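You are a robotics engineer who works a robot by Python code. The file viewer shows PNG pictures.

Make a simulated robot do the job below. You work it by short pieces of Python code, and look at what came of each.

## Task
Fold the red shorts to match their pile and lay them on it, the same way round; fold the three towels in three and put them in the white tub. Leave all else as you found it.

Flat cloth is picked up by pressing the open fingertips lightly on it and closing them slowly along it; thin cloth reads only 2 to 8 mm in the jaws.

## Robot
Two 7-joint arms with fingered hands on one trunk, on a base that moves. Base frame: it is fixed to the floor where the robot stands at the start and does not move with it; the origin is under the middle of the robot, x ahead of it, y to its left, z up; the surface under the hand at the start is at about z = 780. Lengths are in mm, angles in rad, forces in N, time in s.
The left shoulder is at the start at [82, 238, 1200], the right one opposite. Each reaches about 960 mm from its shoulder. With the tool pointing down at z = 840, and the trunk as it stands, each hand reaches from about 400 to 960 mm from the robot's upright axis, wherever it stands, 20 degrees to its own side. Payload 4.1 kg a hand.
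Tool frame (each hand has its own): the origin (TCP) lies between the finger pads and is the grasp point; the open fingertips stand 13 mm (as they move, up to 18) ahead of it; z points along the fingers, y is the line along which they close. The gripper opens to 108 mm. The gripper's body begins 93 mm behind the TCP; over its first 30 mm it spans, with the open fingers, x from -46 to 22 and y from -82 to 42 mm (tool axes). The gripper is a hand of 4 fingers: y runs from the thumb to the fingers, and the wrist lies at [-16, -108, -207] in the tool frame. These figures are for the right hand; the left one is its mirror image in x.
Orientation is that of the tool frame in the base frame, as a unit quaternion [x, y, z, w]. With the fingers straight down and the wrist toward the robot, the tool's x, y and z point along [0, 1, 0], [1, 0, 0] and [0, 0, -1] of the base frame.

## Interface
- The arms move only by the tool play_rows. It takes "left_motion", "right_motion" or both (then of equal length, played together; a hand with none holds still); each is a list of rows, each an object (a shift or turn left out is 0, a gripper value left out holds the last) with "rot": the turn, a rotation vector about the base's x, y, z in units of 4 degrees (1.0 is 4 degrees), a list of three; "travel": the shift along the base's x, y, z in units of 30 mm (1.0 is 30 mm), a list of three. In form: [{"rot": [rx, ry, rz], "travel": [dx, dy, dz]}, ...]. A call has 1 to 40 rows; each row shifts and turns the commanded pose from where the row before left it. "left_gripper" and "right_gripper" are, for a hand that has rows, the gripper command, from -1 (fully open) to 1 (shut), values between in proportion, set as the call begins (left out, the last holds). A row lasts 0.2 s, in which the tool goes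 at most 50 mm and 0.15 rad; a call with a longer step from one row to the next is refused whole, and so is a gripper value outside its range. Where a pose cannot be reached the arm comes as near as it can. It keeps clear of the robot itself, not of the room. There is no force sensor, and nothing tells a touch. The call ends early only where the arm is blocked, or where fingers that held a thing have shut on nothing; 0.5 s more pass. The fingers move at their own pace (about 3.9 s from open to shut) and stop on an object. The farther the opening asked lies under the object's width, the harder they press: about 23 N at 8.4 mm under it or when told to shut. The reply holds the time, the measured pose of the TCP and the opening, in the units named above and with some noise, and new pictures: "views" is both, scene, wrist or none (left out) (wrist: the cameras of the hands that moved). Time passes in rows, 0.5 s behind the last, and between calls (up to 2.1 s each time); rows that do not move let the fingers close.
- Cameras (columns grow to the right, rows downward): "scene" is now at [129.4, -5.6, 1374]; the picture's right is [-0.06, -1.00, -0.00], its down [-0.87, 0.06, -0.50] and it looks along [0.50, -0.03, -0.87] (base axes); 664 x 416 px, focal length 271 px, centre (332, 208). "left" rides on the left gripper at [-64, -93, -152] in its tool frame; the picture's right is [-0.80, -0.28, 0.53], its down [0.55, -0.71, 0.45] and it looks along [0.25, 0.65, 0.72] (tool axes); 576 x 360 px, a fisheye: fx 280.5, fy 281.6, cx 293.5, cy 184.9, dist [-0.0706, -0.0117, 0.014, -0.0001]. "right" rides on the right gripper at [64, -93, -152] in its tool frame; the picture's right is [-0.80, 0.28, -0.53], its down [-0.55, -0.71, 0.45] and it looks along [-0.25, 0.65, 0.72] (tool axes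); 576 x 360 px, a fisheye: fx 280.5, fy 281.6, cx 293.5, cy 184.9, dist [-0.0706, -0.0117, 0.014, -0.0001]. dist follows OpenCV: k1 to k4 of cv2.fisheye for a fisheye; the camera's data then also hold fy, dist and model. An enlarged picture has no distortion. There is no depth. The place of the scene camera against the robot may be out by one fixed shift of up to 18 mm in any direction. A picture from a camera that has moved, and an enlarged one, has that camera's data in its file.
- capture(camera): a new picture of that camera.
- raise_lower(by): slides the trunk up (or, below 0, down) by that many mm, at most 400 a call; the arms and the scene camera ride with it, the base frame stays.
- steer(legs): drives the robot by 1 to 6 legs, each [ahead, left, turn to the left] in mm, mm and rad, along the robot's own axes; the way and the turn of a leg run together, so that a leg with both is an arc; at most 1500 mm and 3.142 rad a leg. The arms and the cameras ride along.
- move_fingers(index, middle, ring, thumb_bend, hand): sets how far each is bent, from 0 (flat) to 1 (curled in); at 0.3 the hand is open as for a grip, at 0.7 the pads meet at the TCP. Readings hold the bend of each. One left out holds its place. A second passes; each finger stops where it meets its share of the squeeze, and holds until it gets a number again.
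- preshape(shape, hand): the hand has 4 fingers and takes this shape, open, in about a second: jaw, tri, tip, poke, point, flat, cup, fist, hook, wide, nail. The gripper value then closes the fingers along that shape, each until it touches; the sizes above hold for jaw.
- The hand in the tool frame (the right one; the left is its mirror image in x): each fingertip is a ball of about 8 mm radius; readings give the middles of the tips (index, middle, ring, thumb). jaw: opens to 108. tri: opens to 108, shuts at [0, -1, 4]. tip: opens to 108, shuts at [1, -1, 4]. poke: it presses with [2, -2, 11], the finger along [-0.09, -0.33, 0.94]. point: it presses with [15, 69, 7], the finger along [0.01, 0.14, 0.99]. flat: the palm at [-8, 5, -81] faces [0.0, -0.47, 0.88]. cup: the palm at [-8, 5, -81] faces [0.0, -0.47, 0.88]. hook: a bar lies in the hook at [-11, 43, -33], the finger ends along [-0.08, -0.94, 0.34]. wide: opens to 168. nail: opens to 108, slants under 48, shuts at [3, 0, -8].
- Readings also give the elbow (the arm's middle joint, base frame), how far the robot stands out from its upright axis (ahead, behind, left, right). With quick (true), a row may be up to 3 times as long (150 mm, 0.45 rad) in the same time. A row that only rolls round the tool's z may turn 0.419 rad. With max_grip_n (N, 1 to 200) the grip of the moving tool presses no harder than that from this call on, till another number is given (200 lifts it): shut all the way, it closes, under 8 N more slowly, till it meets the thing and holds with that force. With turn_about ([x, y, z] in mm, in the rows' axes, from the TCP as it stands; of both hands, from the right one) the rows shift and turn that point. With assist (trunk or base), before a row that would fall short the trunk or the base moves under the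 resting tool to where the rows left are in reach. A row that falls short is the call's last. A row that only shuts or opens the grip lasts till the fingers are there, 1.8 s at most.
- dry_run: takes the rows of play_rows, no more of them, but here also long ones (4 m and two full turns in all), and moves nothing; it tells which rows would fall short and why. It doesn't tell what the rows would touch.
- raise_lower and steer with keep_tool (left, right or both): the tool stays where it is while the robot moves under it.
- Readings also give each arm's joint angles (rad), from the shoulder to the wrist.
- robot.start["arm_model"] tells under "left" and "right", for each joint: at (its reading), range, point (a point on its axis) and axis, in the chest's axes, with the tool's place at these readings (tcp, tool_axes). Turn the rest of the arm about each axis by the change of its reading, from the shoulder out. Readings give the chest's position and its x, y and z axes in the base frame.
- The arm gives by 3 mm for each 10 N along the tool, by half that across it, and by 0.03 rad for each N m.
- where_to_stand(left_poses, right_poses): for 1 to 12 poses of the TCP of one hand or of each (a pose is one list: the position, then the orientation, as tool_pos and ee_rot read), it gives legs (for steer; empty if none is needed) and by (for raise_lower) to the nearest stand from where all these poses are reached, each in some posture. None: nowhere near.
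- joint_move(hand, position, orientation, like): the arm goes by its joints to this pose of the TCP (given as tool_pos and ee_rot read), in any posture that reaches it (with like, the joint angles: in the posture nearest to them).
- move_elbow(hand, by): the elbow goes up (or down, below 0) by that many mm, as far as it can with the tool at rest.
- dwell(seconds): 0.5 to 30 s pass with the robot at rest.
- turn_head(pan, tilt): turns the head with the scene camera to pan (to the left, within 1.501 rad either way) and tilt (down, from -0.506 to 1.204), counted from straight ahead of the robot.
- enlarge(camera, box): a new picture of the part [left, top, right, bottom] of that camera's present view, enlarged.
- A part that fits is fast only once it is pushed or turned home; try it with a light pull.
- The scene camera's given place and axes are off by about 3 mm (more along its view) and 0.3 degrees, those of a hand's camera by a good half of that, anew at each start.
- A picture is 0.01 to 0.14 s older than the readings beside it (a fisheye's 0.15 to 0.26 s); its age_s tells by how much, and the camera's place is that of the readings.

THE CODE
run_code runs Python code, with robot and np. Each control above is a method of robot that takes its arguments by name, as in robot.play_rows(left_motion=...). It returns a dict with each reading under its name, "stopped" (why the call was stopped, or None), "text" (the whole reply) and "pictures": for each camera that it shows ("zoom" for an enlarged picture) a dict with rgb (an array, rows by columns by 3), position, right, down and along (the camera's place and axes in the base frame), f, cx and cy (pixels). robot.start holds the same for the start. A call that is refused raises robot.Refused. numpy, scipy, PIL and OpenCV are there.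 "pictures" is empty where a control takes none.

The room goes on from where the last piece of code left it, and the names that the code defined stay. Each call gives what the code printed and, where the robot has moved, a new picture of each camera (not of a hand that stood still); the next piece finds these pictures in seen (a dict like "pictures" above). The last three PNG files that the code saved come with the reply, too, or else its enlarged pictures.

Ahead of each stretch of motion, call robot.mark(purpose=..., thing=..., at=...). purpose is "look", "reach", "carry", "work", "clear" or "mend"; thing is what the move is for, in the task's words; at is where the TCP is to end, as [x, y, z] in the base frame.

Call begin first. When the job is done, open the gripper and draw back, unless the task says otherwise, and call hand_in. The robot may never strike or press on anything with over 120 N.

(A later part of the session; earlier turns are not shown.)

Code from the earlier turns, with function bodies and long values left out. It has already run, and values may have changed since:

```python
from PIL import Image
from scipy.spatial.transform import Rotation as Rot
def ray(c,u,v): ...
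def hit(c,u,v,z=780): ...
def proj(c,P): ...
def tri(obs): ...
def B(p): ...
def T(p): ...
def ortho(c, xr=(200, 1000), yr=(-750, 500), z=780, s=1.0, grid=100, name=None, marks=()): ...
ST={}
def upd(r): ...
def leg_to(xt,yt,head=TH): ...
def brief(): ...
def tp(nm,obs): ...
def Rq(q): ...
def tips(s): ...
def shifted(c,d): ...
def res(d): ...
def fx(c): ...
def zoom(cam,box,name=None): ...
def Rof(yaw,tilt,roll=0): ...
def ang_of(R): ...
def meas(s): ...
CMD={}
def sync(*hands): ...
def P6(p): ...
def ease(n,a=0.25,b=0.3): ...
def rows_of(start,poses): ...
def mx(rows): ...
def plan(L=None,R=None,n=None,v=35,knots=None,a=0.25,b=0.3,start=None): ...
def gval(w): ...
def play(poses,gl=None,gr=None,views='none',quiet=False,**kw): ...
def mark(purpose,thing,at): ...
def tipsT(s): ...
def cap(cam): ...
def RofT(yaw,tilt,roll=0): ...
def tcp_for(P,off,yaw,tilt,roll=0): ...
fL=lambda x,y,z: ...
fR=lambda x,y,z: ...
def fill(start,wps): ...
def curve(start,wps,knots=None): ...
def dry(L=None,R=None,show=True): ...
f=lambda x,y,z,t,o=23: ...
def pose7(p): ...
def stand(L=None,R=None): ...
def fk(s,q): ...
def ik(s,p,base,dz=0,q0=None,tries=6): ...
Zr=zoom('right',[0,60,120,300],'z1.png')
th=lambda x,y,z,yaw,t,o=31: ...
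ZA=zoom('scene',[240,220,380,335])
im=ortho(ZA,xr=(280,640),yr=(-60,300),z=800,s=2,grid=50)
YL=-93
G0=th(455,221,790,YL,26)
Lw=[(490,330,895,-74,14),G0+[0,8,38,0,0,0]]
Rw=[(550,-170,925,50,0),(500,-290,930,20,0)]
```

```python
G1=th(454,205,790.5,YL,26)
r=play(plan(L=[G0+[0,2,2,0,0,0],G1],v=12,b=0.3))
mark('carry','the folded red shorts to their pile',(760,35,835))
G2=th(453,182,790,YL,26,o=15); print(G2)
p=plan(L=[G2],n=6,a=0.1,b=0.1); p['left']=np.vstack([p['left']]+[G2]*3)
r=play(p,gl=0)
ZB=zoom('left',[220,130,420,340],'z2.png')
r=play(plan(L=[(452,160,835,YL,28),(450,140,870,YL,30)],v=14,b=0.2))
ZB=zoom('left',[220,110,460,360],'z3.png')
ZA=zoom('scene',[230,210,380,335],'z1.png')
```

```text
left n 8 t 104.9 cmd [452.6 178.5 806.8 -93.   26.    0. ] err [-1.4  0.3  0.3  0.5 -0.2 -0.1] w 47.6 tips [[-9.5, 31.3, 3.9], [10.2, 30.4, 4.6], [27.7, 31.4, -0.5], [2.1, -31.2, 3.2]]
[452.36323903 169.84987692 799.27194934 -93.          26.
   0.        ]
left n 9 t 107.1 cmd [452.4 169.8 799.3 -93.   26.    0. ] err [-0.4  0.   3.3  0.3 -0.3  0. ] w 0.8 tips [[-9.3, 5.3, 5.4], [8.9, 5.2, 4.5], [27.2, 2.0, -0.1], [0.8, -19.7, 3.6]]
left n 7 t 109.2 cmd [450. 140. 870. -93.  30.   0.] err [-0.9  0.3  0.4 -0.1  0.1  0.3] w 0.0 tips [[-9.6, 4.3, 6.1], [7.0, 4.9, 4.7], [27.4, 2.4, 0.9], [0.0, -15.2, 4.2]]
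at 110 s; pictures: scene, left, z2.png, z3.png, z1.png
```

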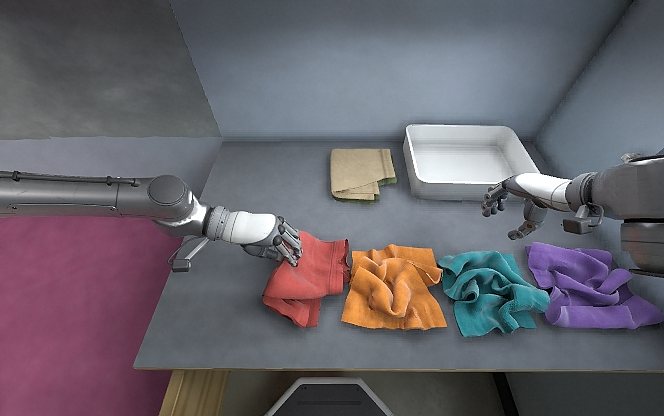

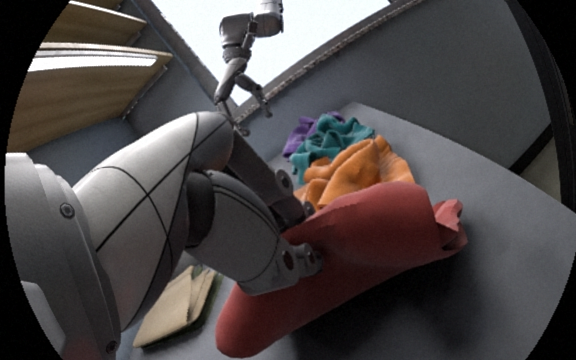

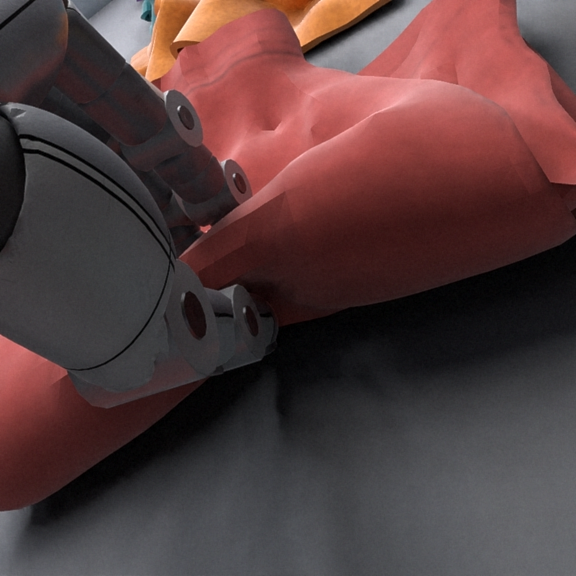

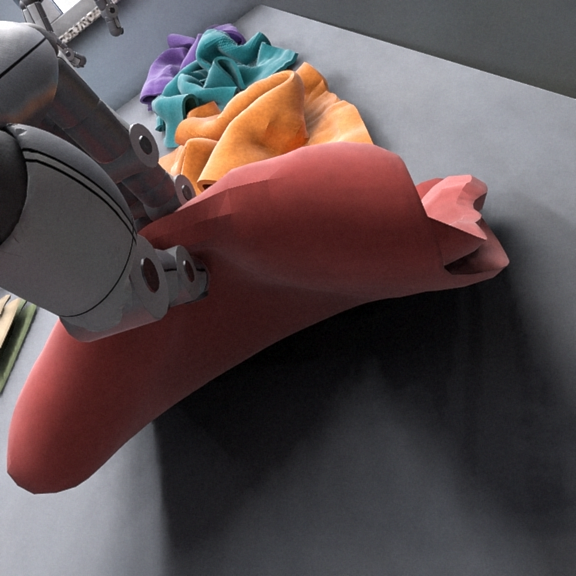

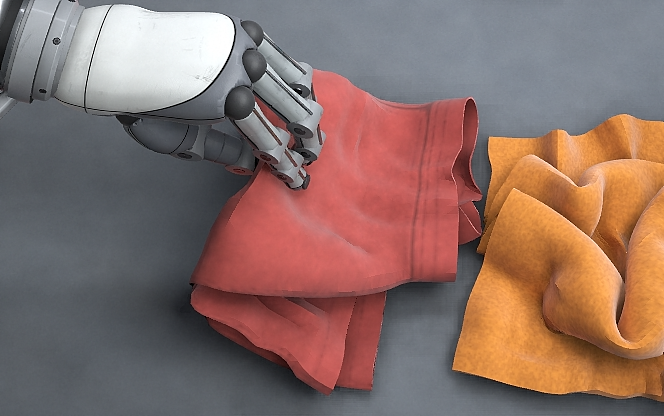

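```python
Lw=[(455,105,930,-92,36),(520,85,975,-90,42),(680,10,985,-87,45),(762,-45,978,-86,45)]
dry(L=Lw+[(766,25,835,-86,50)])
r=play(plan(L=Lw,v=32,a=0.2,b=0.4)); brief()
ZA=zoom('scene',[290,90,440,220],'z1.png')
ZC=zoom('right',[130,0,330,130],'z2.png')
```

```text
every row is in reach
left n 20 t 114.0 cmd [762. -45. 978. -86.  45.   0.] err [-1.1 -0.9  0.   0.3  0.2 -0.2] w 0.0 tips [[-9.6, 4.3, 6.1], [14.1, 4.0, 4.4], [26.8, 0.5, 0.0], [0.0, -15.2, 4.2]]
t 114.0 stopped None base(T) [36. 67.] head 0.0 chest z 1195.6
left T [760.9 -45.9 978. ] w 0.0 elbow [ 483.  381. 1089.] q [1.154, 0.469, -0.901, 1.155, 2.402, -0.756, -1.267]
right T [ 499.4 -290.   930.1] w 44.0 elbow [ 176. -538. 1305.] q [1.412, 1.819, -2.054, 2.477, 0.429, -0.529, 1.239]
at 114 s; pictures: scene, left, z1.png, z2.png
```

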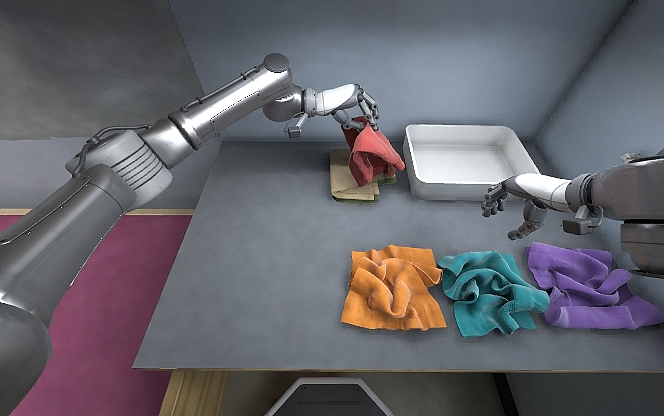

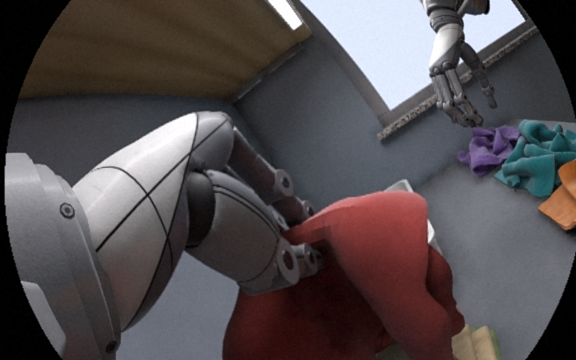

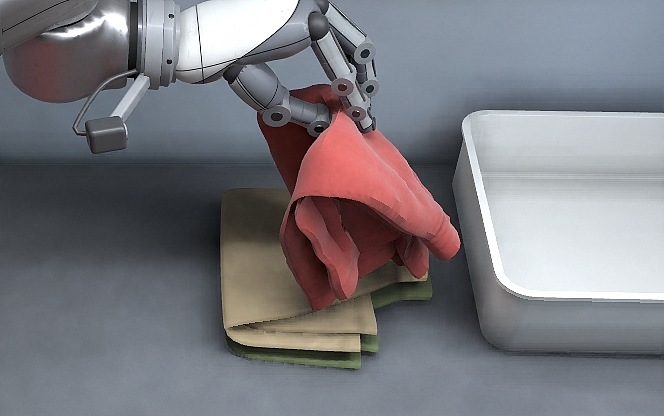

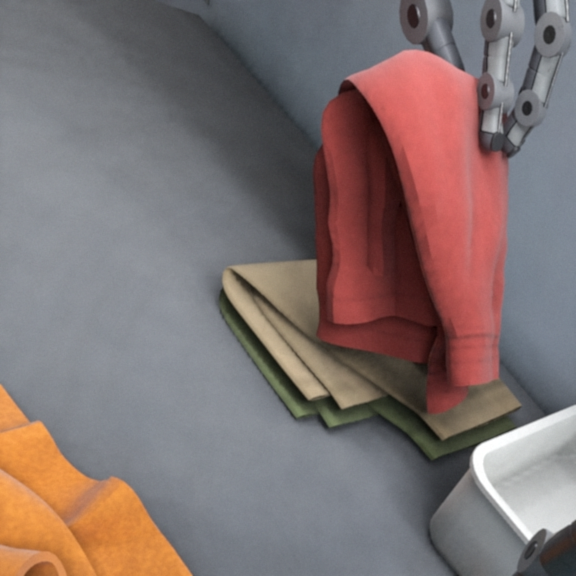

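```python
tp('leg1 hem near',[(ZA,316,309),(ZC,319,336)])
tp('leg2 hem near',[(ZA,343,298),(ZC,329,322)])
tp('waist near',[(ZA,448,260),(ZC,449,385)])
tp('inner waist near',[(ZA,420,279),(ZC,428,412)])
tp('pile waist near',[(ZA,429,277),(ZC,444,438)])
tp('pile hem',[(ZA,360,350),(ZC,320,399)])
tp('pile fold near',[(ZA,225,328),(ZC,224,272)])
tp('tub rim near-left',[(ZA,507,290),(ZC,472,460)])
```

```text
leg1 hem near [703.1 -25.1 819.5] [0.3 0.3]
leg2 hem near [684.3 -43.7 851.6] [1. 1.]
waist near [ 705.4 -130.3  876.2] [0.4 0.4]
inner waist near [ 727.9 -118.   831.2] [0.2 0.2]
pile waist near [ 749.4 -132.5  811.1] [0.9 0.9]
pile hem [674.4 -63.8 801.4] [2.9 2.9]
pile fold near [688.3  55.6 806.8] [2.4 2.4]
tub rim near-left [ 685.4 -179.3  862.9] [0.9 0.9]
at 114 s; pictures: none, as the robot has not moved
```

```python
tp('spine near end',[(ZA,293,200),(ZC,340,90)])
tp('leg1 edge',[(ZA,281,240),(ZC,316,165)])
tp('waist far',[(ZA,457,235),(ZC,498,378)])
ZB=zoom('left',[200,170,500,360],'z1.png')
ZA2=zoom('scene',[330,105,420,200],'z2.png')
```

```text
spine near end [687.4   3.8 957. ] [0.8 0.8]
leg1 edge [692.1  10.3 913.6] [1.6 1.6]
waist far [ 732.9 -142.8  885.7] [5.2 5.2]
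at 115 s; pictures: z1.png, z2.png
```

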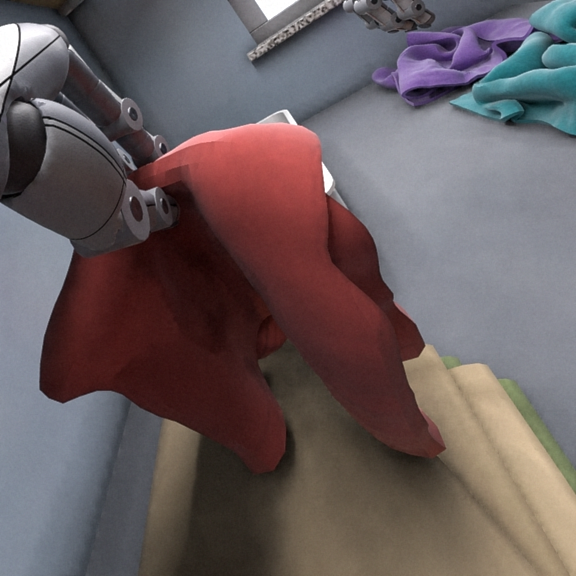

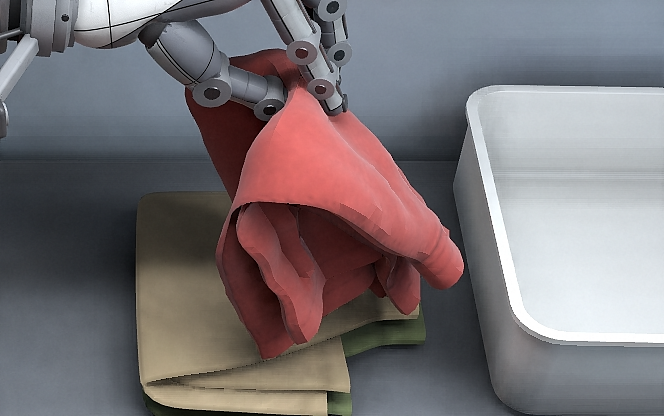

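```python
Lw=[(764,-80,978,-86,45),(765,-55,947,-86,46),(766,-16,893,-86,48),(766,20,842,-86,50)]
r=play(plan(L=Lw,v=20,knots=[0,0.17,0.38,0.7,1],a=0.1,b=0.3)); brief()
ZA=zoom('scene',[300,115,420,215],'z1.png')
ZC=zoom('right',[150,0,330,120],'z2.png')
```

```text
left n 15 t 119.7 cmd [766.  20. 842. -86.  50.   0.] err [-0.7  0.   1.  -0.  -0.   0.2] w 0.0 tips [[-9.6, 4.3, 6.1], [14.1, 4.0, 4.4], [26.8, 0.5, 0.0], [0.0, -15.2, 4.2]]
t 119.7 stopped None base(T) [36. 67.] head 0.0 chest z 1194.8
left T [765.3  20.  843. ] w 0.0 elbow [ 459.  348. 1019.] q [0.986, 0.321, -0.677, 0.714, 2.407, -1.11, -1.677]
right T [ 499.4 -289.9  930.3] w 44.0 elbow [ 175. -538. 1304.] q [1.414, 1.82, -2.053, 2.478, 0.435, -0.529, 1.236]
at 120 s; pictures: scene, left, z1.png, z2.png
```

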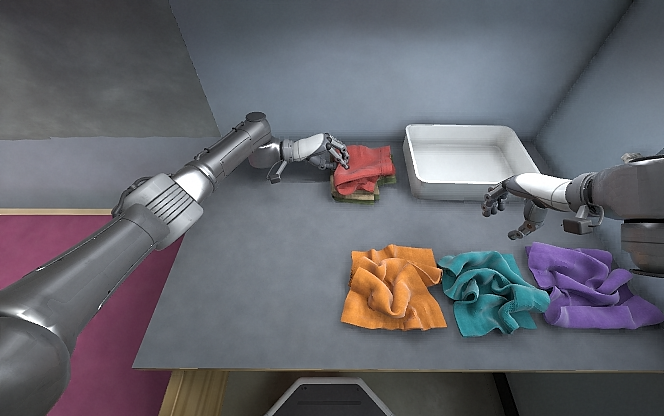

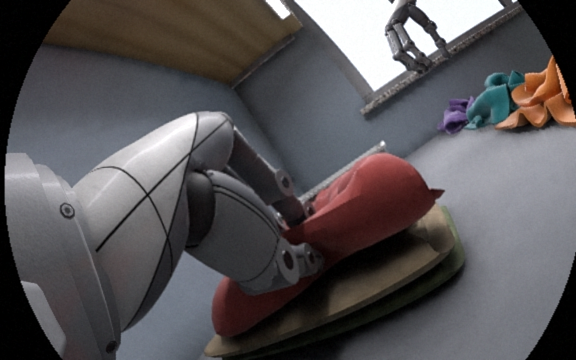

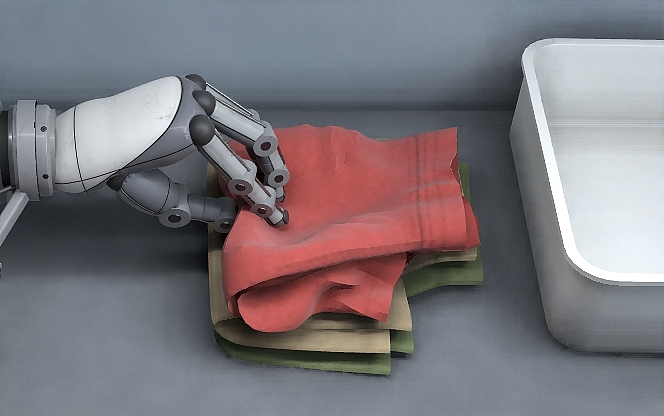

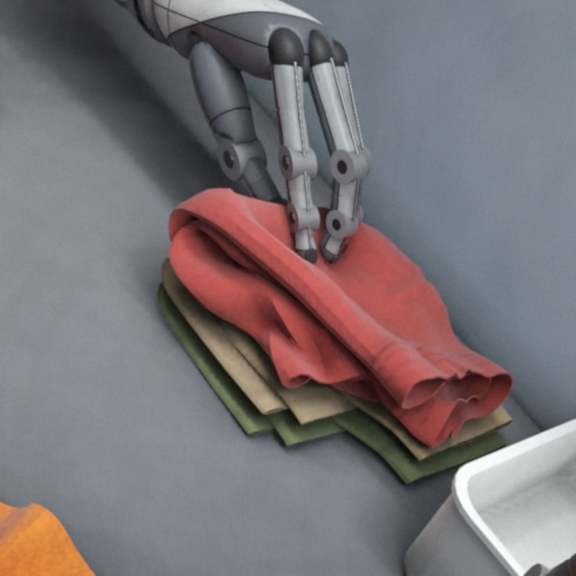

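```python
ZB=zoom('left',[300,130,480,310],'z3.png')
ZA2=zoom('scene',[322,135,402,205],'z1.png')
ZC2=zoom('right',[185,15,275,105],'z2.png')
tp('spine near top',[(ZA,226,262),(ZC,185,200)])
tp('waist near',[(ZA,466,247),(ZC,404,405)])
tp('waist far',[(ZA,457,127),(ZC,511,378)])
tp('leg2 hem',[(ZA,386,321),(ZC,283,386)])
```

```text
spine near top [691.3  48.3 855.4] [6.6 6.6]
waist near [ 722.6 -113.6  847. ] [0. 0.]
waist far [ 840.5 -122.1  852.6] [0. 0.]
leg2 hem [680.9 -59.5 818.8] [0.5 0.5]
at 123 s; pictures: z3.png, z1.png, z2.png
```

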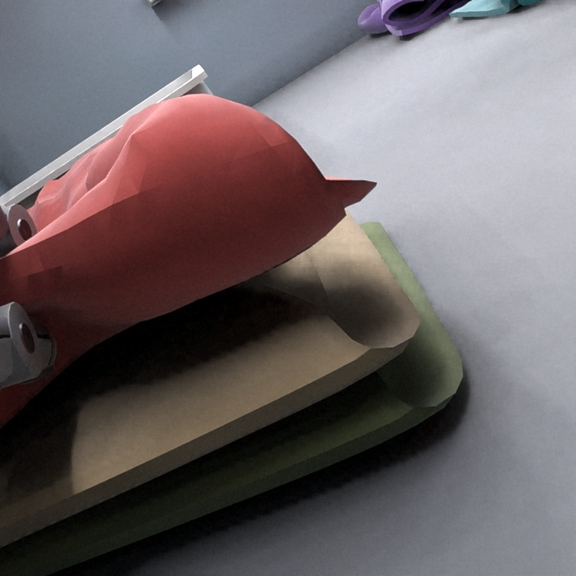

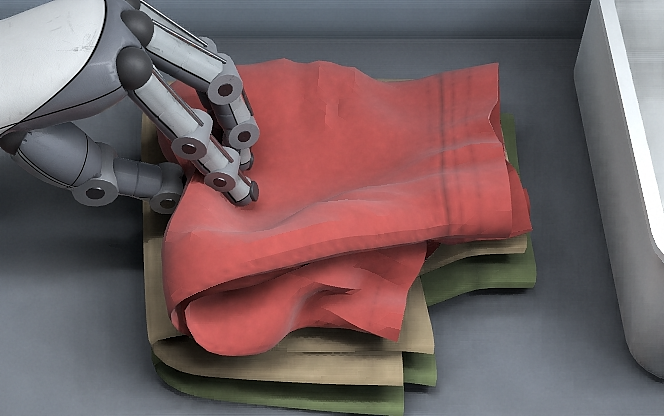

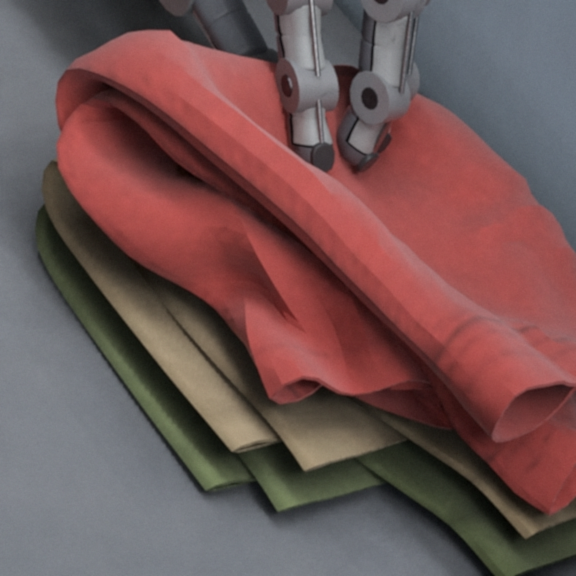

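```python
mark('mend','free the tucked leg of the red shorts',(700,20,850))
r=play(plan(L=[(750,17,856,-88,50),(700,15,858,-94,50)],v=14))
ZB=zoom('left',[290,130,500,340],'z3.png')
ZA2=zoom('scene',[315,145,410,225],'z1.png')
ZC2=zoom('right',[150,10,270,120],'z2.png')
```

```text
left n 7 t 124.5 cmd [700.  15. 858. -94.  50.   0.] err [-1.3  0.3  1.3  0.   0.3  0.2] w 0.0 tips [[-9.6, 4.3, 6.1], [14.1, 4.0, 4.4], [26.8, 0.5, 0.0], [-0.5, -13.7, 3.8]]
at 125 s; pictures: scene, left, z3.png, z1.png, z2.png
```

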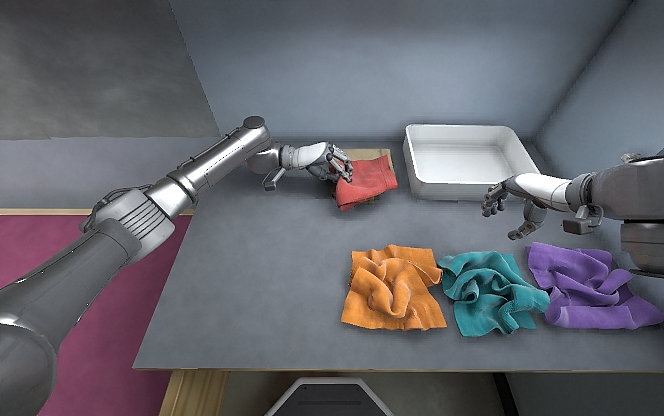

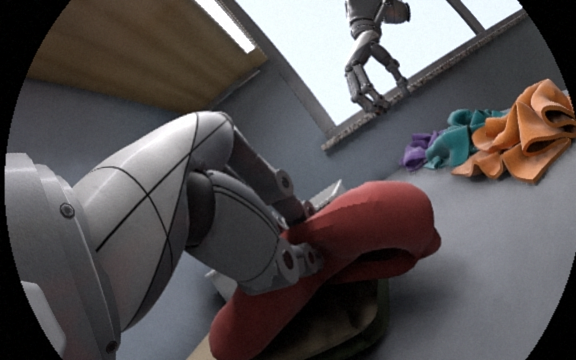

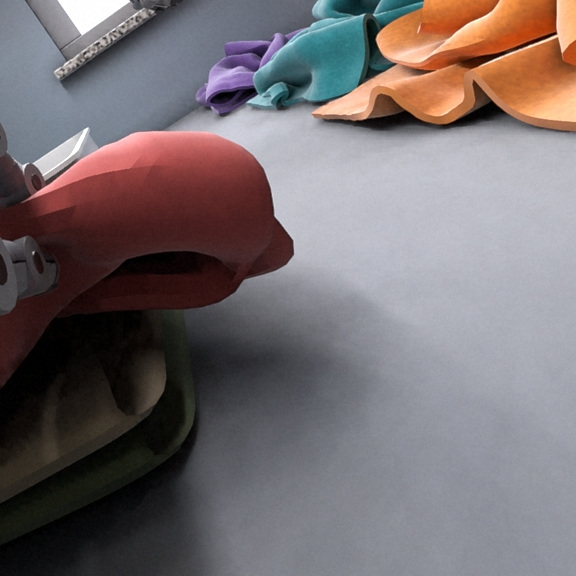

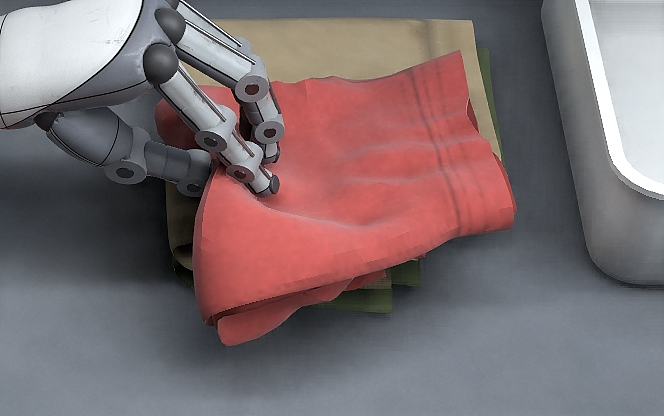

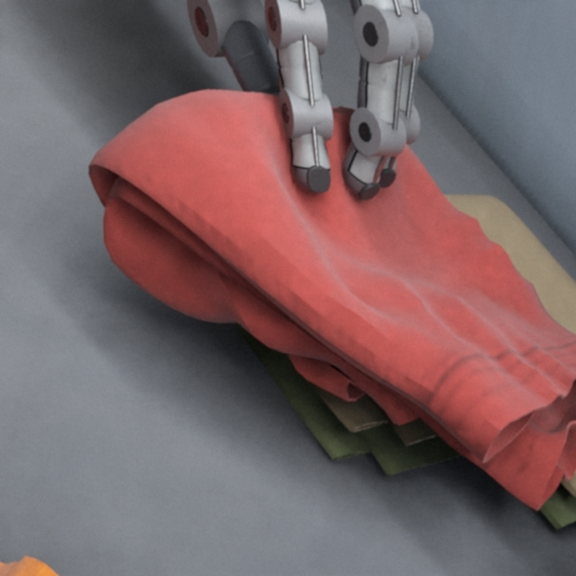

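```python
Zx=zoom('left',[200,170,500,360])
pn=meas('left'); po=np.array([760.9,-45.9,978,-85.7,45.2,-0.2])
Rn=Rof(*pn[3:]); Ro=Rof(*po[3:]); Rd=Ro@Rn.T
Zold=dict(Zx); Zold['position']=B(po[:3])+Rd@(np.array(Zx['position'])-B(pn[:3]))
for k in('right','down','along'): Zold[k]=Rd@np.array(Zx[k])
for nm,p in [('near corner',(442,450)),('far corner',(265,472)),('crotch',(45,395))]:
    print(nm,[T(hit(Zold,*p,z)).round().tolist() for z in (815,830,850,900,930)])
tp('spine near end now',[(ZA2,203,318),(ZC2,92,170)])
tp('lobe',[(ZA2,226,345),(ZC2,108,250)])
```

```text
near corner [[705.0, -17.0, 815.0], [704.0, -7.0, 830.0], [702.0, 7.0, 850.0], [696.0, 41.0, 900.0], [693.0, 62.0, 930.0]]
far corner [[792.0, -23.0, 815.0], [784.0, -12.0, 830.0], [773.0, 2.0, 850.0], [747.0, 38.0, 900.0], [731.0, 59.0, 930.0]]
crotch [[1045.0, -132.0, 815.0], [1018.0, -114.0, 830.0], [983.0, -89.0, 850.0], [895.0, -26.0, 900.0], [842.0, 11.0, 930.0]]
spine near end now [616.3  39.3 839.8] [0.5 0.5]
lobe [616.6  27.4 817.1] [0.2 0.2]
at 127 s; pictures: 171_zoom.png
```

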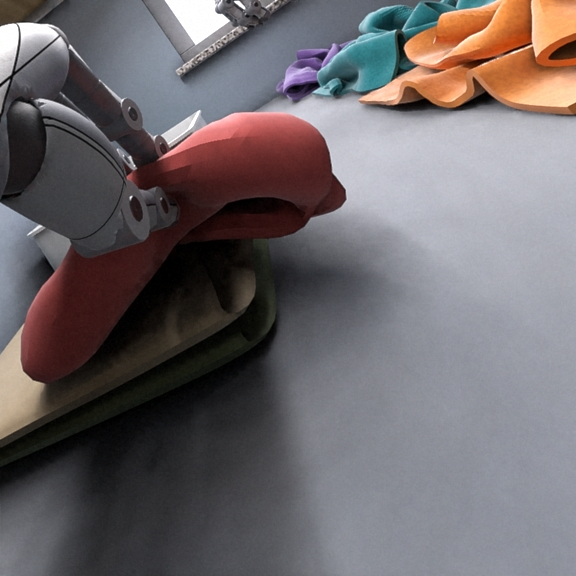

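```python
for xb,dz in ((70,0),(100,0),(100,-60),(70,-100),(120,0)):
    print(xb,dz,'L',[(int(e),round(float(q[3]),2),round(float(q[5]),2)) for e,q in [ik('left',p,(xb,67),dz,q0=ST['left_joint angles'],tries=2) for p in [(835,28,836,-78,45),(835,-80,975,-78,40)]]],
      'R',[(int(e),round(float(q[3]),2),round(float(q[5]),2)) for e,q in [ik('right',p,(xb,67),dz,tries=4) for p in [(710,30,845,-45,42),(705,-80,975,-45,38)]]])
```

```text
70 0 L [(0, 0.66, -0.97), (0, 1.01, -0.61)] R [(0, 1.25, -1.88), (0, 1.75, -1.94)]
100 0 L [(0, 0.96, -0.81), (0, 1.2, -0.47)] R [(0, 1.35, -1.97), (0, 1.83, -1.97)]
100 -60 L [(0, 1.14, -0.72), (0, 1.27, -0.44)] R [(0, 1.45, -1.97), (0, 1.87, -1.97)]
70 -100 L [(0, 1.03, -0.78), (0, 1.11, -0.57)] R [(0, 1.43, -1.97), (0, 1.81, -1.97)]
120 0 L [(0, 1.1, -0.74), (0, 1.32, -0.39)] R [(0, 1.39, -1.97), (0, 1.88, -1.97)]
at 127 s; pictures: none, as the robot has not moved
```

```python
Zq=zoom('left',[460,0,576,200],'z1.png')
Zq2=zoom('right',[0,150,100,350],'z2.png')
for nm,Z in(('L',Zq),('R',Zq2)):
    print(nm,[proj(Z,B([x,67,770])).round().tolist() for x in (260,190,140,100,36)])
```

```text
L [[1992.0, -87.0], [2993.0, -546.0], [4219.0, -1108.0], [5890.0, -1875.0], [12919.0, -5098.0]]
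R [[-174.0, 242.0], [-508.0, 269.0], [-1164.0, 322.0], [-3340.0, 499.0], [-10000.0, -10000.0]]
at 127 s; pictures: z1.png, z2.png
```

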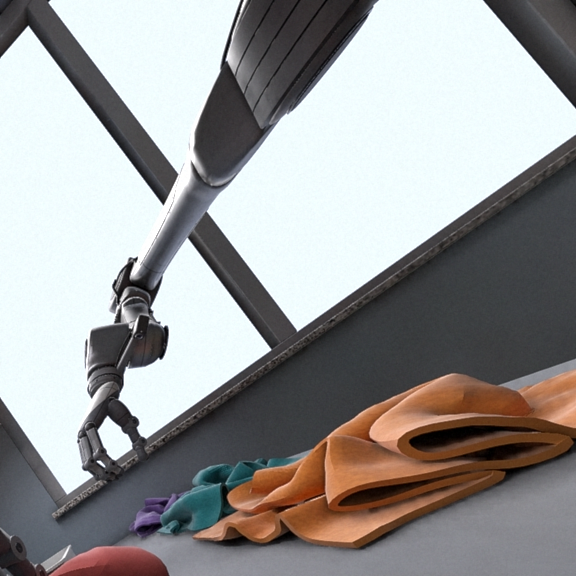

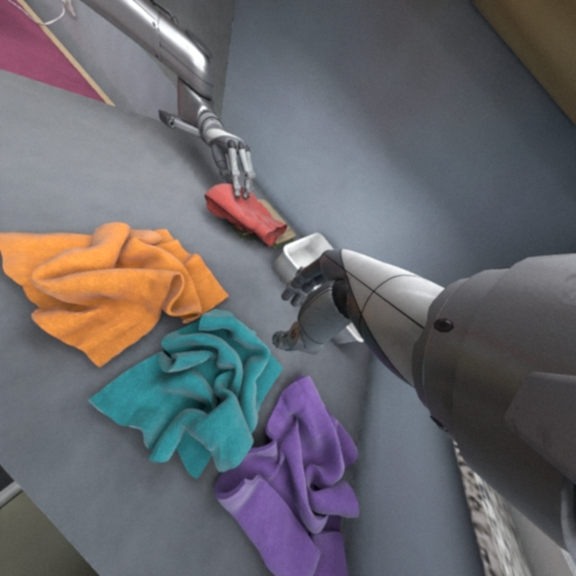

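```python
mark('mend','bring the red shorts back over their pile',(764,15,858))
r=upd(robot.steer(legs=[[62,0,0]])); sync(); brief()
ZA2=zoom('scene',[315,145,410,225],'z1.png')
ZC2=zoom('right',[120,10,260,130],'z2.png')
ZB=zoom('left',[200,150,500,360],'z3.png')
```

```text
t 128.7 stopped None base(T) [98. 66.] head 0.004 chest z 1195.3
left T [760.1  15.5 860.4] w 0.0 elbow [ 499.  400. 1004.] q [0.902, 0.443, -0.771, 1.063, 2.449, -1.059, -1.581]
right T [ 560.8 -289.7  930.9] w 44.0 elbow [ 238. -538. 1305.] q [1.412, 1.82, -2.054, 2.477, 0.431, -0.527, 1.237]
at 129 s; pictures: scene, right, left, z1.png, z2.png, z3.png
```

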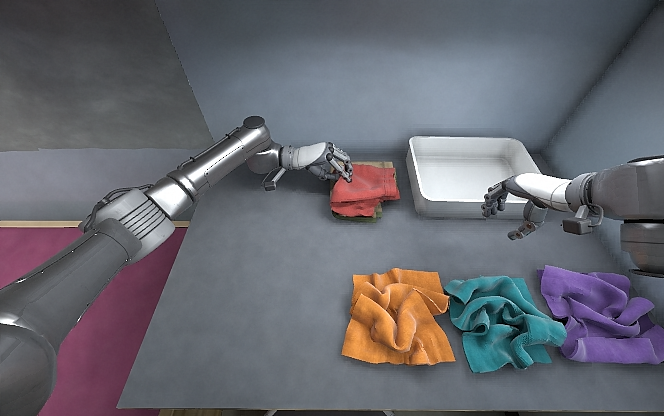

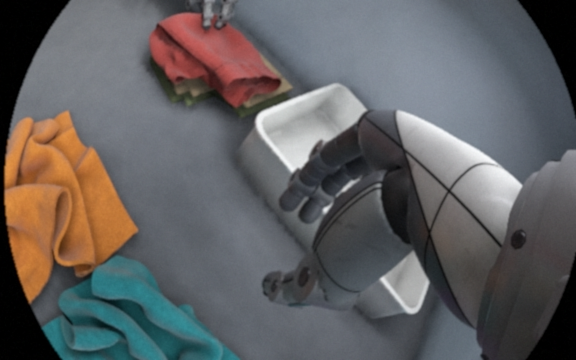

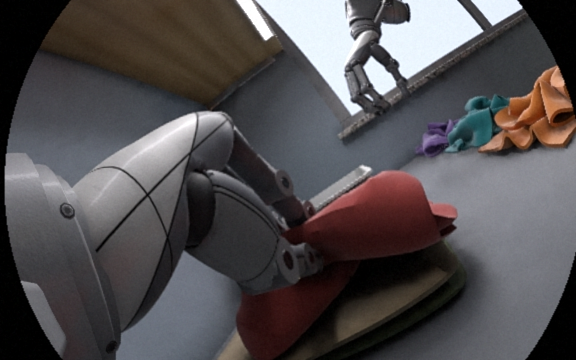

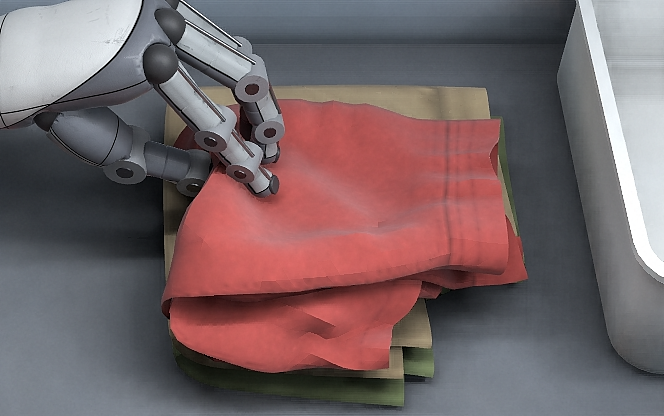

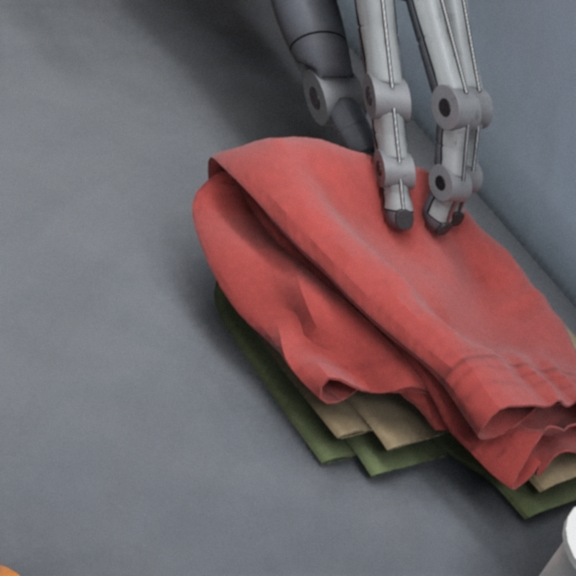

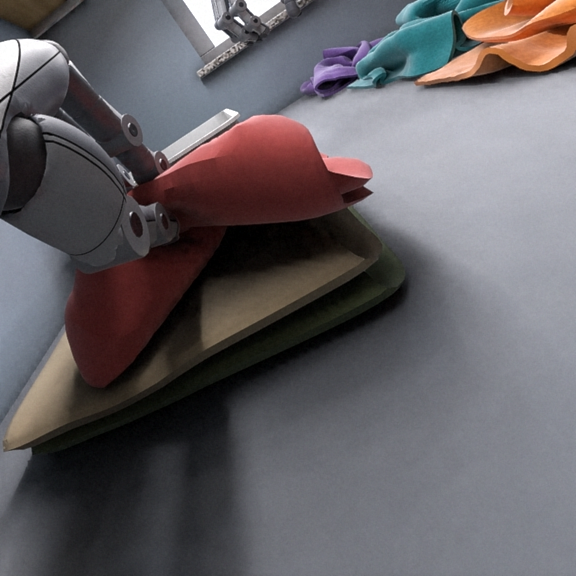

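```python
tp('spine near end',[(ZA2,164,300),(ZC2,209,162)])
tp('spine near end b',[(ZA2,163,305),(ZB,332,178)])
tp('waist near',[(ZA2,503,274),(ZC2,480,435)])
tp('leg2 hem',[(ZA2,388,368),(ZC2,325,402),(ZB,371,172)])
for z in (812,820,830): print(z,'far end',T(hit(ZB,97,387,z)).round(),T(hit(ZB,66,320,z)).round(),'corner2',T(hit(ZB,371,193,z)).round())
for p in [(183,215),(172,255),(200,187)]: print([T(hit(ZA2,*p,z)).round().tolist() for z in (850,865)])
```

```text
spine near end [681.5  59.  849.1] [0.1 0.1]
spine near end b [684.8  60.5 837. ] [2.7 2.7]
waist near [ 703.4 -111.4  843.9] [0.4 0.4]
leg2 hem [660.4 -46.  804.4] [13.1 12.  24.3]
812 far end [809.  68. 812.] [874. -26. 812.] corner2 [668.  36. 812.]
820 far end [798.  82. 820.] [856.  -1. 820.] corner2 [673.  54. 820.]
830 far end [784. 100. 830.] [833.  29. 830.] corner2 [678.  76. 830.]
[[737.0, 50.0, 850.0], [723.0, 50.0, 865.0]]
[[710.0, 55.0, 850.0], [697.0, 55.0, 865.0]]
[[757.0, 41.0, 850.0], [743.0, 41.0, 865.0]]
at 129 s; pictures: none, as the robot has not moved
```

```python
mark('mend','re-lay the red shorts on their pile with two hands',(640,60,880))
Rw=[(550,-120,945,-5,15),(570,20,925,-28,32)]
dry(R=Rw+[(655,35,835,-35,40),(700,-80,975,-35,36),(705,30,840,-35,42)])
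r=play(plan(L=[(735,16,850,-90,48),(712,18,840,-86,46)],R=Rw,v=36,knots=[0,0.55,1]),gr=56)
p=plan(L=[(712,24,849,-86,42),(730,75,853,-84,38),(765,90,858,-80,36)],n=13,knots=[0,0.3,0.7,1],a=0.5,b=0.25)
r=play(p,gl=50); brief()
ZA2=zoom('scene',[305,150,410,240],'z1.png')
ZC2=zoom('right',[170,120,370,320],'z2.png')
ZB=zoom('left',[200,150,480,360],'z3.png')
```

```text
right hand would fall short: row 1, 2, 3, 4 (row 1: joint 3, 4 at its end (1 is at the shoulder); short by 126.0 mm and 0.367 rad; another posture of the arm reaches the last pose; with assist the robot looks for a place from which the rows are in reach)
left n 12 t 131.0 cmd [ 7.12e+02  1.80e+01  8.40e+02 -8.60e+01  4.60e+01  4.00e-01] err [41.2 -2.1 16.5 -6.7  3.4 -0.6] w 0.0 tips [[-9.6, 4.3, 6.1], [14.1, 4.0, 4.4], [26.8, 0.5, 0.0], [-0.5, -13.7, 3.8]]
right n 12 t 131.0 cmd [ 5.70e+02  2.00e+01  9.25e+02 -2.80e+01  3.20e+01  3.00e-01] err [-1.310e+01 -2.704e+02  1.160e+01  4.240e+01 -2.910e+01  1.000e-01] w 53.6 tips [[9.1, 35.6, 3.7], [-9.4, 36.5, 3.9], [-28.2, 36.0, -0.2], [-3.2, -36.8, 3.1]]
left n 13 t 134.1 cmd [ 7.65e+02  9.00e+01  8.58e+02 -8.00e+01  3.60e+01  4.00e-01] err [42.  -2.3 15.5 -5.8  3.6 -1.5] w 49.6 tips [[-7.5, 33.7, 4.7], [10.4, 32.5, 3.6], [28.3, 33.4, -0.4], [3.1, -33.2, 2.9]]
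t 134.1 stopped None base(T) [98. 66.] head 0.004 chest z 1195.8
left T [807.   87.7 873.5] w 49.6 elbow [ 506.  445. 1046.] q [0.97, 0.593, -0.843, 1.127, 2.368, -0.96, -1.401]
right T [ 557.  -250.3  936.6] w 53.6 elbow [ 278. -525. 1327.] q [1.817, 1.702, -2.555, 2.52, 0.063, -0.644, 1.702]
at 134 s; pictures: scene, right, left, z1.png, z2.png, z3.png
```

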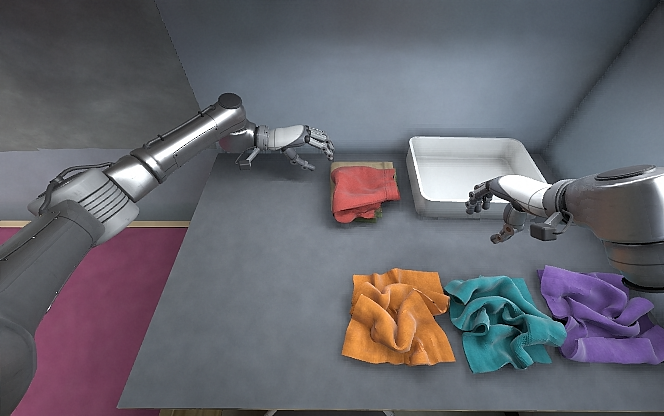

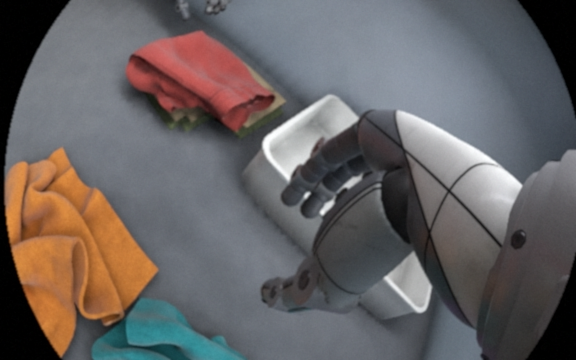

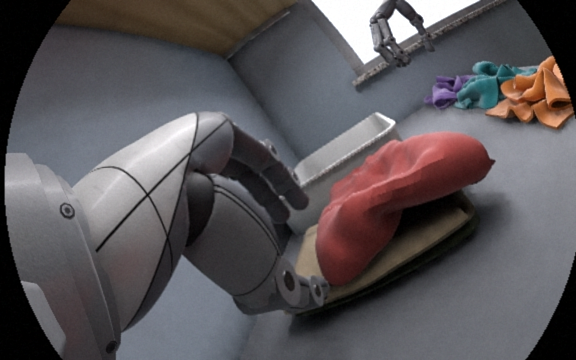

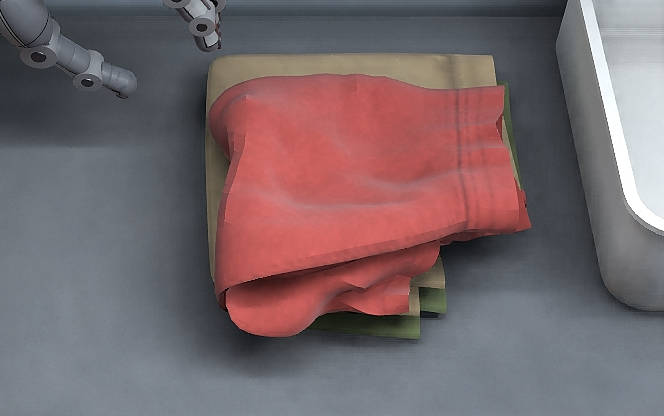

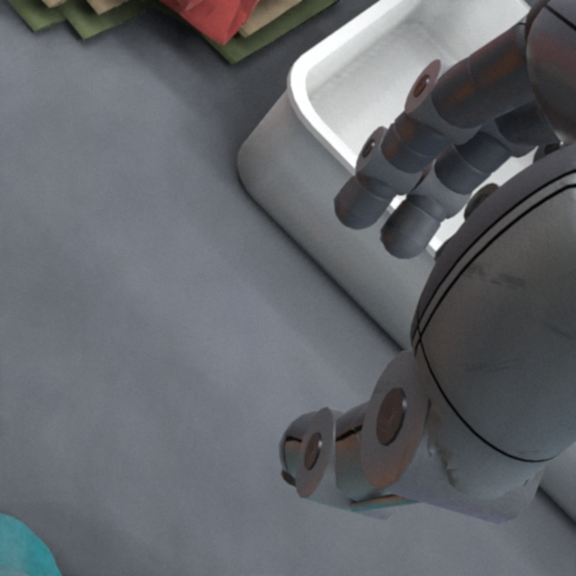

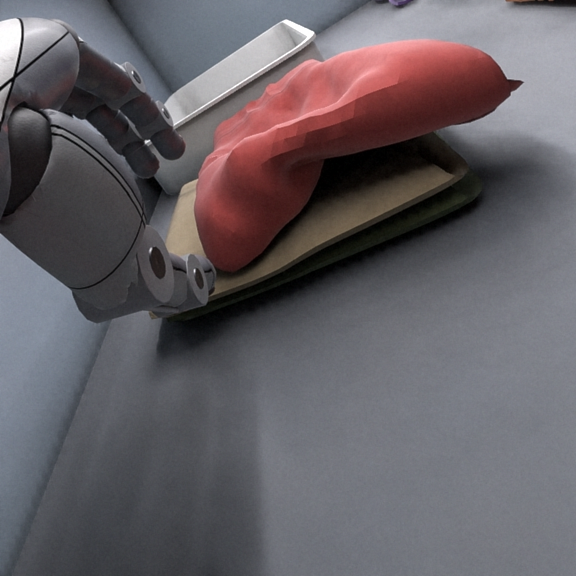

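```python
np.set_printoptions(suppress=True,precision=2,linewidth=200)
sync()
class Short(Exception): pass
def play(poses,gl=None,gr=None,views='none',quiet=False,check=True,**kw):
    n=len(next(iter(poses.values())))
    for i in range(0,n,40):
        args={s+'_motion':rows_of(CMD[s],p[i:i+40]) for s,p in poses.items()}
        if check and 'assist' not in kw:
            d=robot.dry_run(**args)['text']
            if 'every row is in reach' not in d: raise Short(d.split('\n')[0]+' | '+' '.join(l for l in d.split('\n')[1:] if 'fall short' in l))
        if i==0:
            if gl is not None: args['left_gripper']=gval(gl)
            if gr is not None: args['right_gripper']=gval(gr)
        r=upd(robot.play_rows(**args,**kw))
        bad=bool(r['stopped'])
        for s,p in poses.items():
            CMD[s]=np.array(p[i:i+40][-1]); m=meas(s)
            da=Rot.from_matrix(Rof(*m[3:])@Rof(*CMD[s][3:]).T).magnitude()
            if np.linalg.norm(m[:3]-CMD[s][:3])>9 or da>0.07: bad=True
        if bad:
            for s in poses: print(s,'wanted',CMD[s].round(1),'is',meas(s).round(1),'w',ST[s+'_grip_width'])
            sync(*poses.keys()); raise Short(str(r['stopped'])+' / '+r['text'][:300])
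    if not quiet:
        for s in poses: print(s,'n',n,'t',ST['time'],'cmd',CMD[s].round(1),'err',(meas(s)-CMD[s]).round(1),'w',ST[s+'_grip_width'],'tips',np.array(ST[s+'_fingertips'])[[0,1,3]].tolist())
    return r
def base_now():
    c=T(ST['chest position']); return (c[0]-4,c[1]-2),c[2]-1196
def chestT(): return T(ST['chest position'])
def jpath(s,q1,k=7):
    q0=np.array(ST[s+'_joint angles'])
    for u in np.linspace(0,1,k):
        x,R,pts=fk(s,q0+(q1-q0)*u); print('  tcp',(x+chestT()).round(),'elbow',(pts[3]+chestT()).round(),'wrist',(pts[5]+chestT()).round())
bs,dz=base_now(); print(bs,dz)
pre=(610,55,905,-32,36)
for q0 in ([0.5,0.3,-1.2,1.9,-0.7,-1.6,1.4],[0.8,0.3,-0.9,1.6,-0.3,-1.6,1.0]):
    e,q=ik('right',pre,bs,dz,q0=q0,tries=1); print(e,q)
    jpath('right',q)
tp('spine near end',[(ZA2,217,302),(ZB,505,78)])
tp('spine mid crease',[(ZA2,226,215),(ZB,355,112)])
tp('spine far',[(ZA2,209,122),(ZB,228,270)])
tp('far top',[(ZA2,246,95),(ZB,232,152)])
```

```text
(np.float64(100.50769544182478), np.float64(62.502260374647335)) -0.20000000000004547
0.0004564401677357086 [ 0.4  -0.03 -1.09  1.8  -1.04 -1.97  1.25]
  tcp [ 555. -251.  941.] elbow [ 277. -526. 1328.] wrist [ 443. -297. 1141.]
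  tcp [ 625. -212.  917.] elbow [ 383. -492. 1298.] wrist [ 483. -237. 1101.]
  tcp [ 671. -109.  900.] elbow [ 462. -443. 1217.] wrist [ 495. -154. 1047.]
  tcp [679.   5. 902.] elbow [ 496. -380. 1106.] wrist [ 479.  -62. 1002.]
  tcp [669.  79. 925.] elbow [ 479. -304.  991.] wrist [448.  28. 983.]
  tcp [652.  88. 934.] elbow [ 418. -218.  899.] wrist [425. 102. 990.]
  tcp [610.  55. 905.] elbow [ 332. -125.  849.] wrist [ 424.  152. 1009.]
0.0005100699590656733 [ 0.4  -0.03 -1.09  1.8  -1.04 -1.97  1.25]
  tcp [ 555. -251.  941.] elbow [ 277. -526. 1328.] wrist [ 443. -297. 1141.]
  tcp [ 625. -212.  917.] elbow [ 383. -492. 1298.] wrist [ 483. -237. 1101.]
  tcp [ 671. -109.  900.] elbow [ 462. -443. 1217.] wrist [ 495. -154. 1047.]
  tcp [679.   5. 902.] elbow [ 496. -380. 1106.] wrist [ 479.  -62. 1002.]
  tcp [669.  79. 925.] elbow [ 479. -304.  991.] wrist [448.  28. 983.]
  tcp [652.  88. 934.] elbow [ 418. -218.  899.] wrist [425. 102. 990.]
  tcp [610.  55. 905.] elbow [ 332. -125.  849.] wrist [ 424.  152. 1009.]
spine near end [651.3  53.9 834.3] [1.7 1.7]
spine mid crease [707.8  46.8 848.7] [3.5 3.5]
spine far [815.5  58.3 809.1] [0.1 0.1]
far top [779.4  36.3 864.7] [2.5 2.5]
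at 134 s; pictures: none, as the robot has not moved
```

```python
o=(85,-38,-25)
print(RofT(*o).round(2))
Rw=[(610,-170,940,45,-8,-8),(645,20,925,75,-28,-20),(655,68,885,*o),(678,27,843,*o)]
dry(R=Rw+[(650,27,850,*o),(690,-80,970,85,-30,-30),(700,28,840,*o)])
for p in [Rw[2],Rw[3],(690,-80,970,85,-30,-30)]:
    e,q=ik('right',p,bs,dz,q0=ST['right_joint angles'],tries=1); x,R,pts=fk('right',q); print(e,q,'elbow',(pts[3]+chestT()).round(),'wrist',(pts[5]+chestT()).round())
Zsf=zoom('left',[60,0,330,110],'z1.png')
```

```text
[[-0.93  0.07  0.37]
 [-0.18  0.79 -0.59]
 [-0.33 -0.62 -0.71]]
every row is in reach
0.00320339462953356 [ 2.06  0.3  -2.27  2.    1.18 -0.64  0.51] elbow [ 537.  -95. 1377.] wrist [ 586.  109. 1105.]
0.008014095243972062 [ 1.94  0.36 -2.33  1.95  1.04 -0.63  0.51] elbow [ 557. -130. 1339.] wrist [ 609.   68. 1063.]
0.002679946057012811 [ 2.19  0.76 -2.53  2.21  0.76 -0.42  0.53] elbow [ 488. -258. 1451.] wrist [ 601.  -72. 1186.]
at 134 s; pictures: scene, z1.png
```

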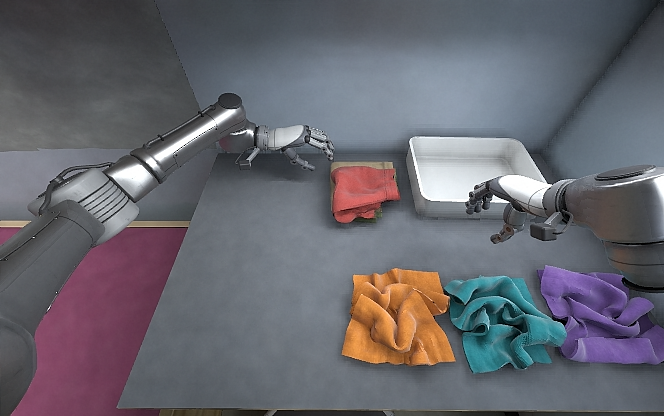

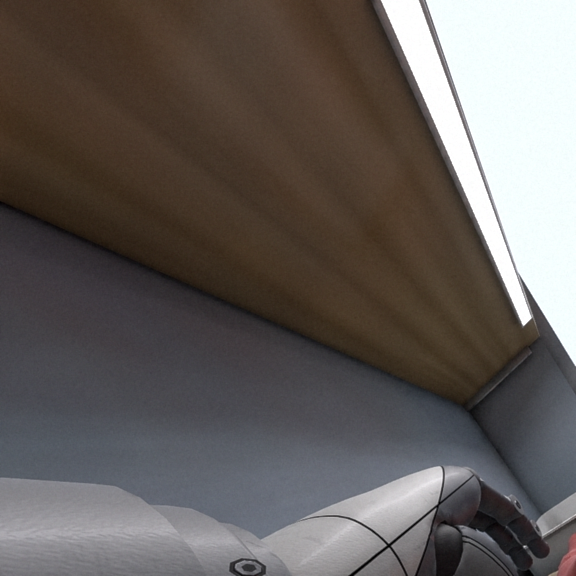

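```python
def hitx(c,u,v,x):
    o,d=ray(c,u,v); o=T(o); d=T(d); return o+d*(x-o[0])/d[0]
S5=cap('scene'); xw=T(hit(S5,300,153,782))[0]; print('wall x',xw)
w=[hitx(Zsf,*p,xw) for p in [(0,203),(250,312),(467,407)]]; print(np.round(w))
zs=np.mean([p[2] for p in w])
print([T(hit(Zsf,*p,zs)).round() for p in [(424,0),(480,150),(537,335)]])
for p in [(409,139),(414,137),(515,139),(427,200),(421,195),(540,198)]: print(p,T(hit(S5,*p,864)).round())
```

```text
wall x 952.504013619701
[[ 953.   91. 1292.]
 [ 953.  -44. 1294.]
 [ 953. -661. 1306.]]
[array([ 642.,  -43., 1297.]), array([ 636., -150., 1297.]), array([ 643., -611., 1297.])]
(409, 139) [ 921. -180.  864.]
(414, 137) [ 931. -197.  864.]
(515, 139) [ 921. -503.  864.]
(427, 200) [ 679. -183.  864.]
(421, 195) [ 696. -171.  864.]
(540, 198) [ 686. -468.  864.]
at 134 s; pictures: none, as the robot has not moved
```

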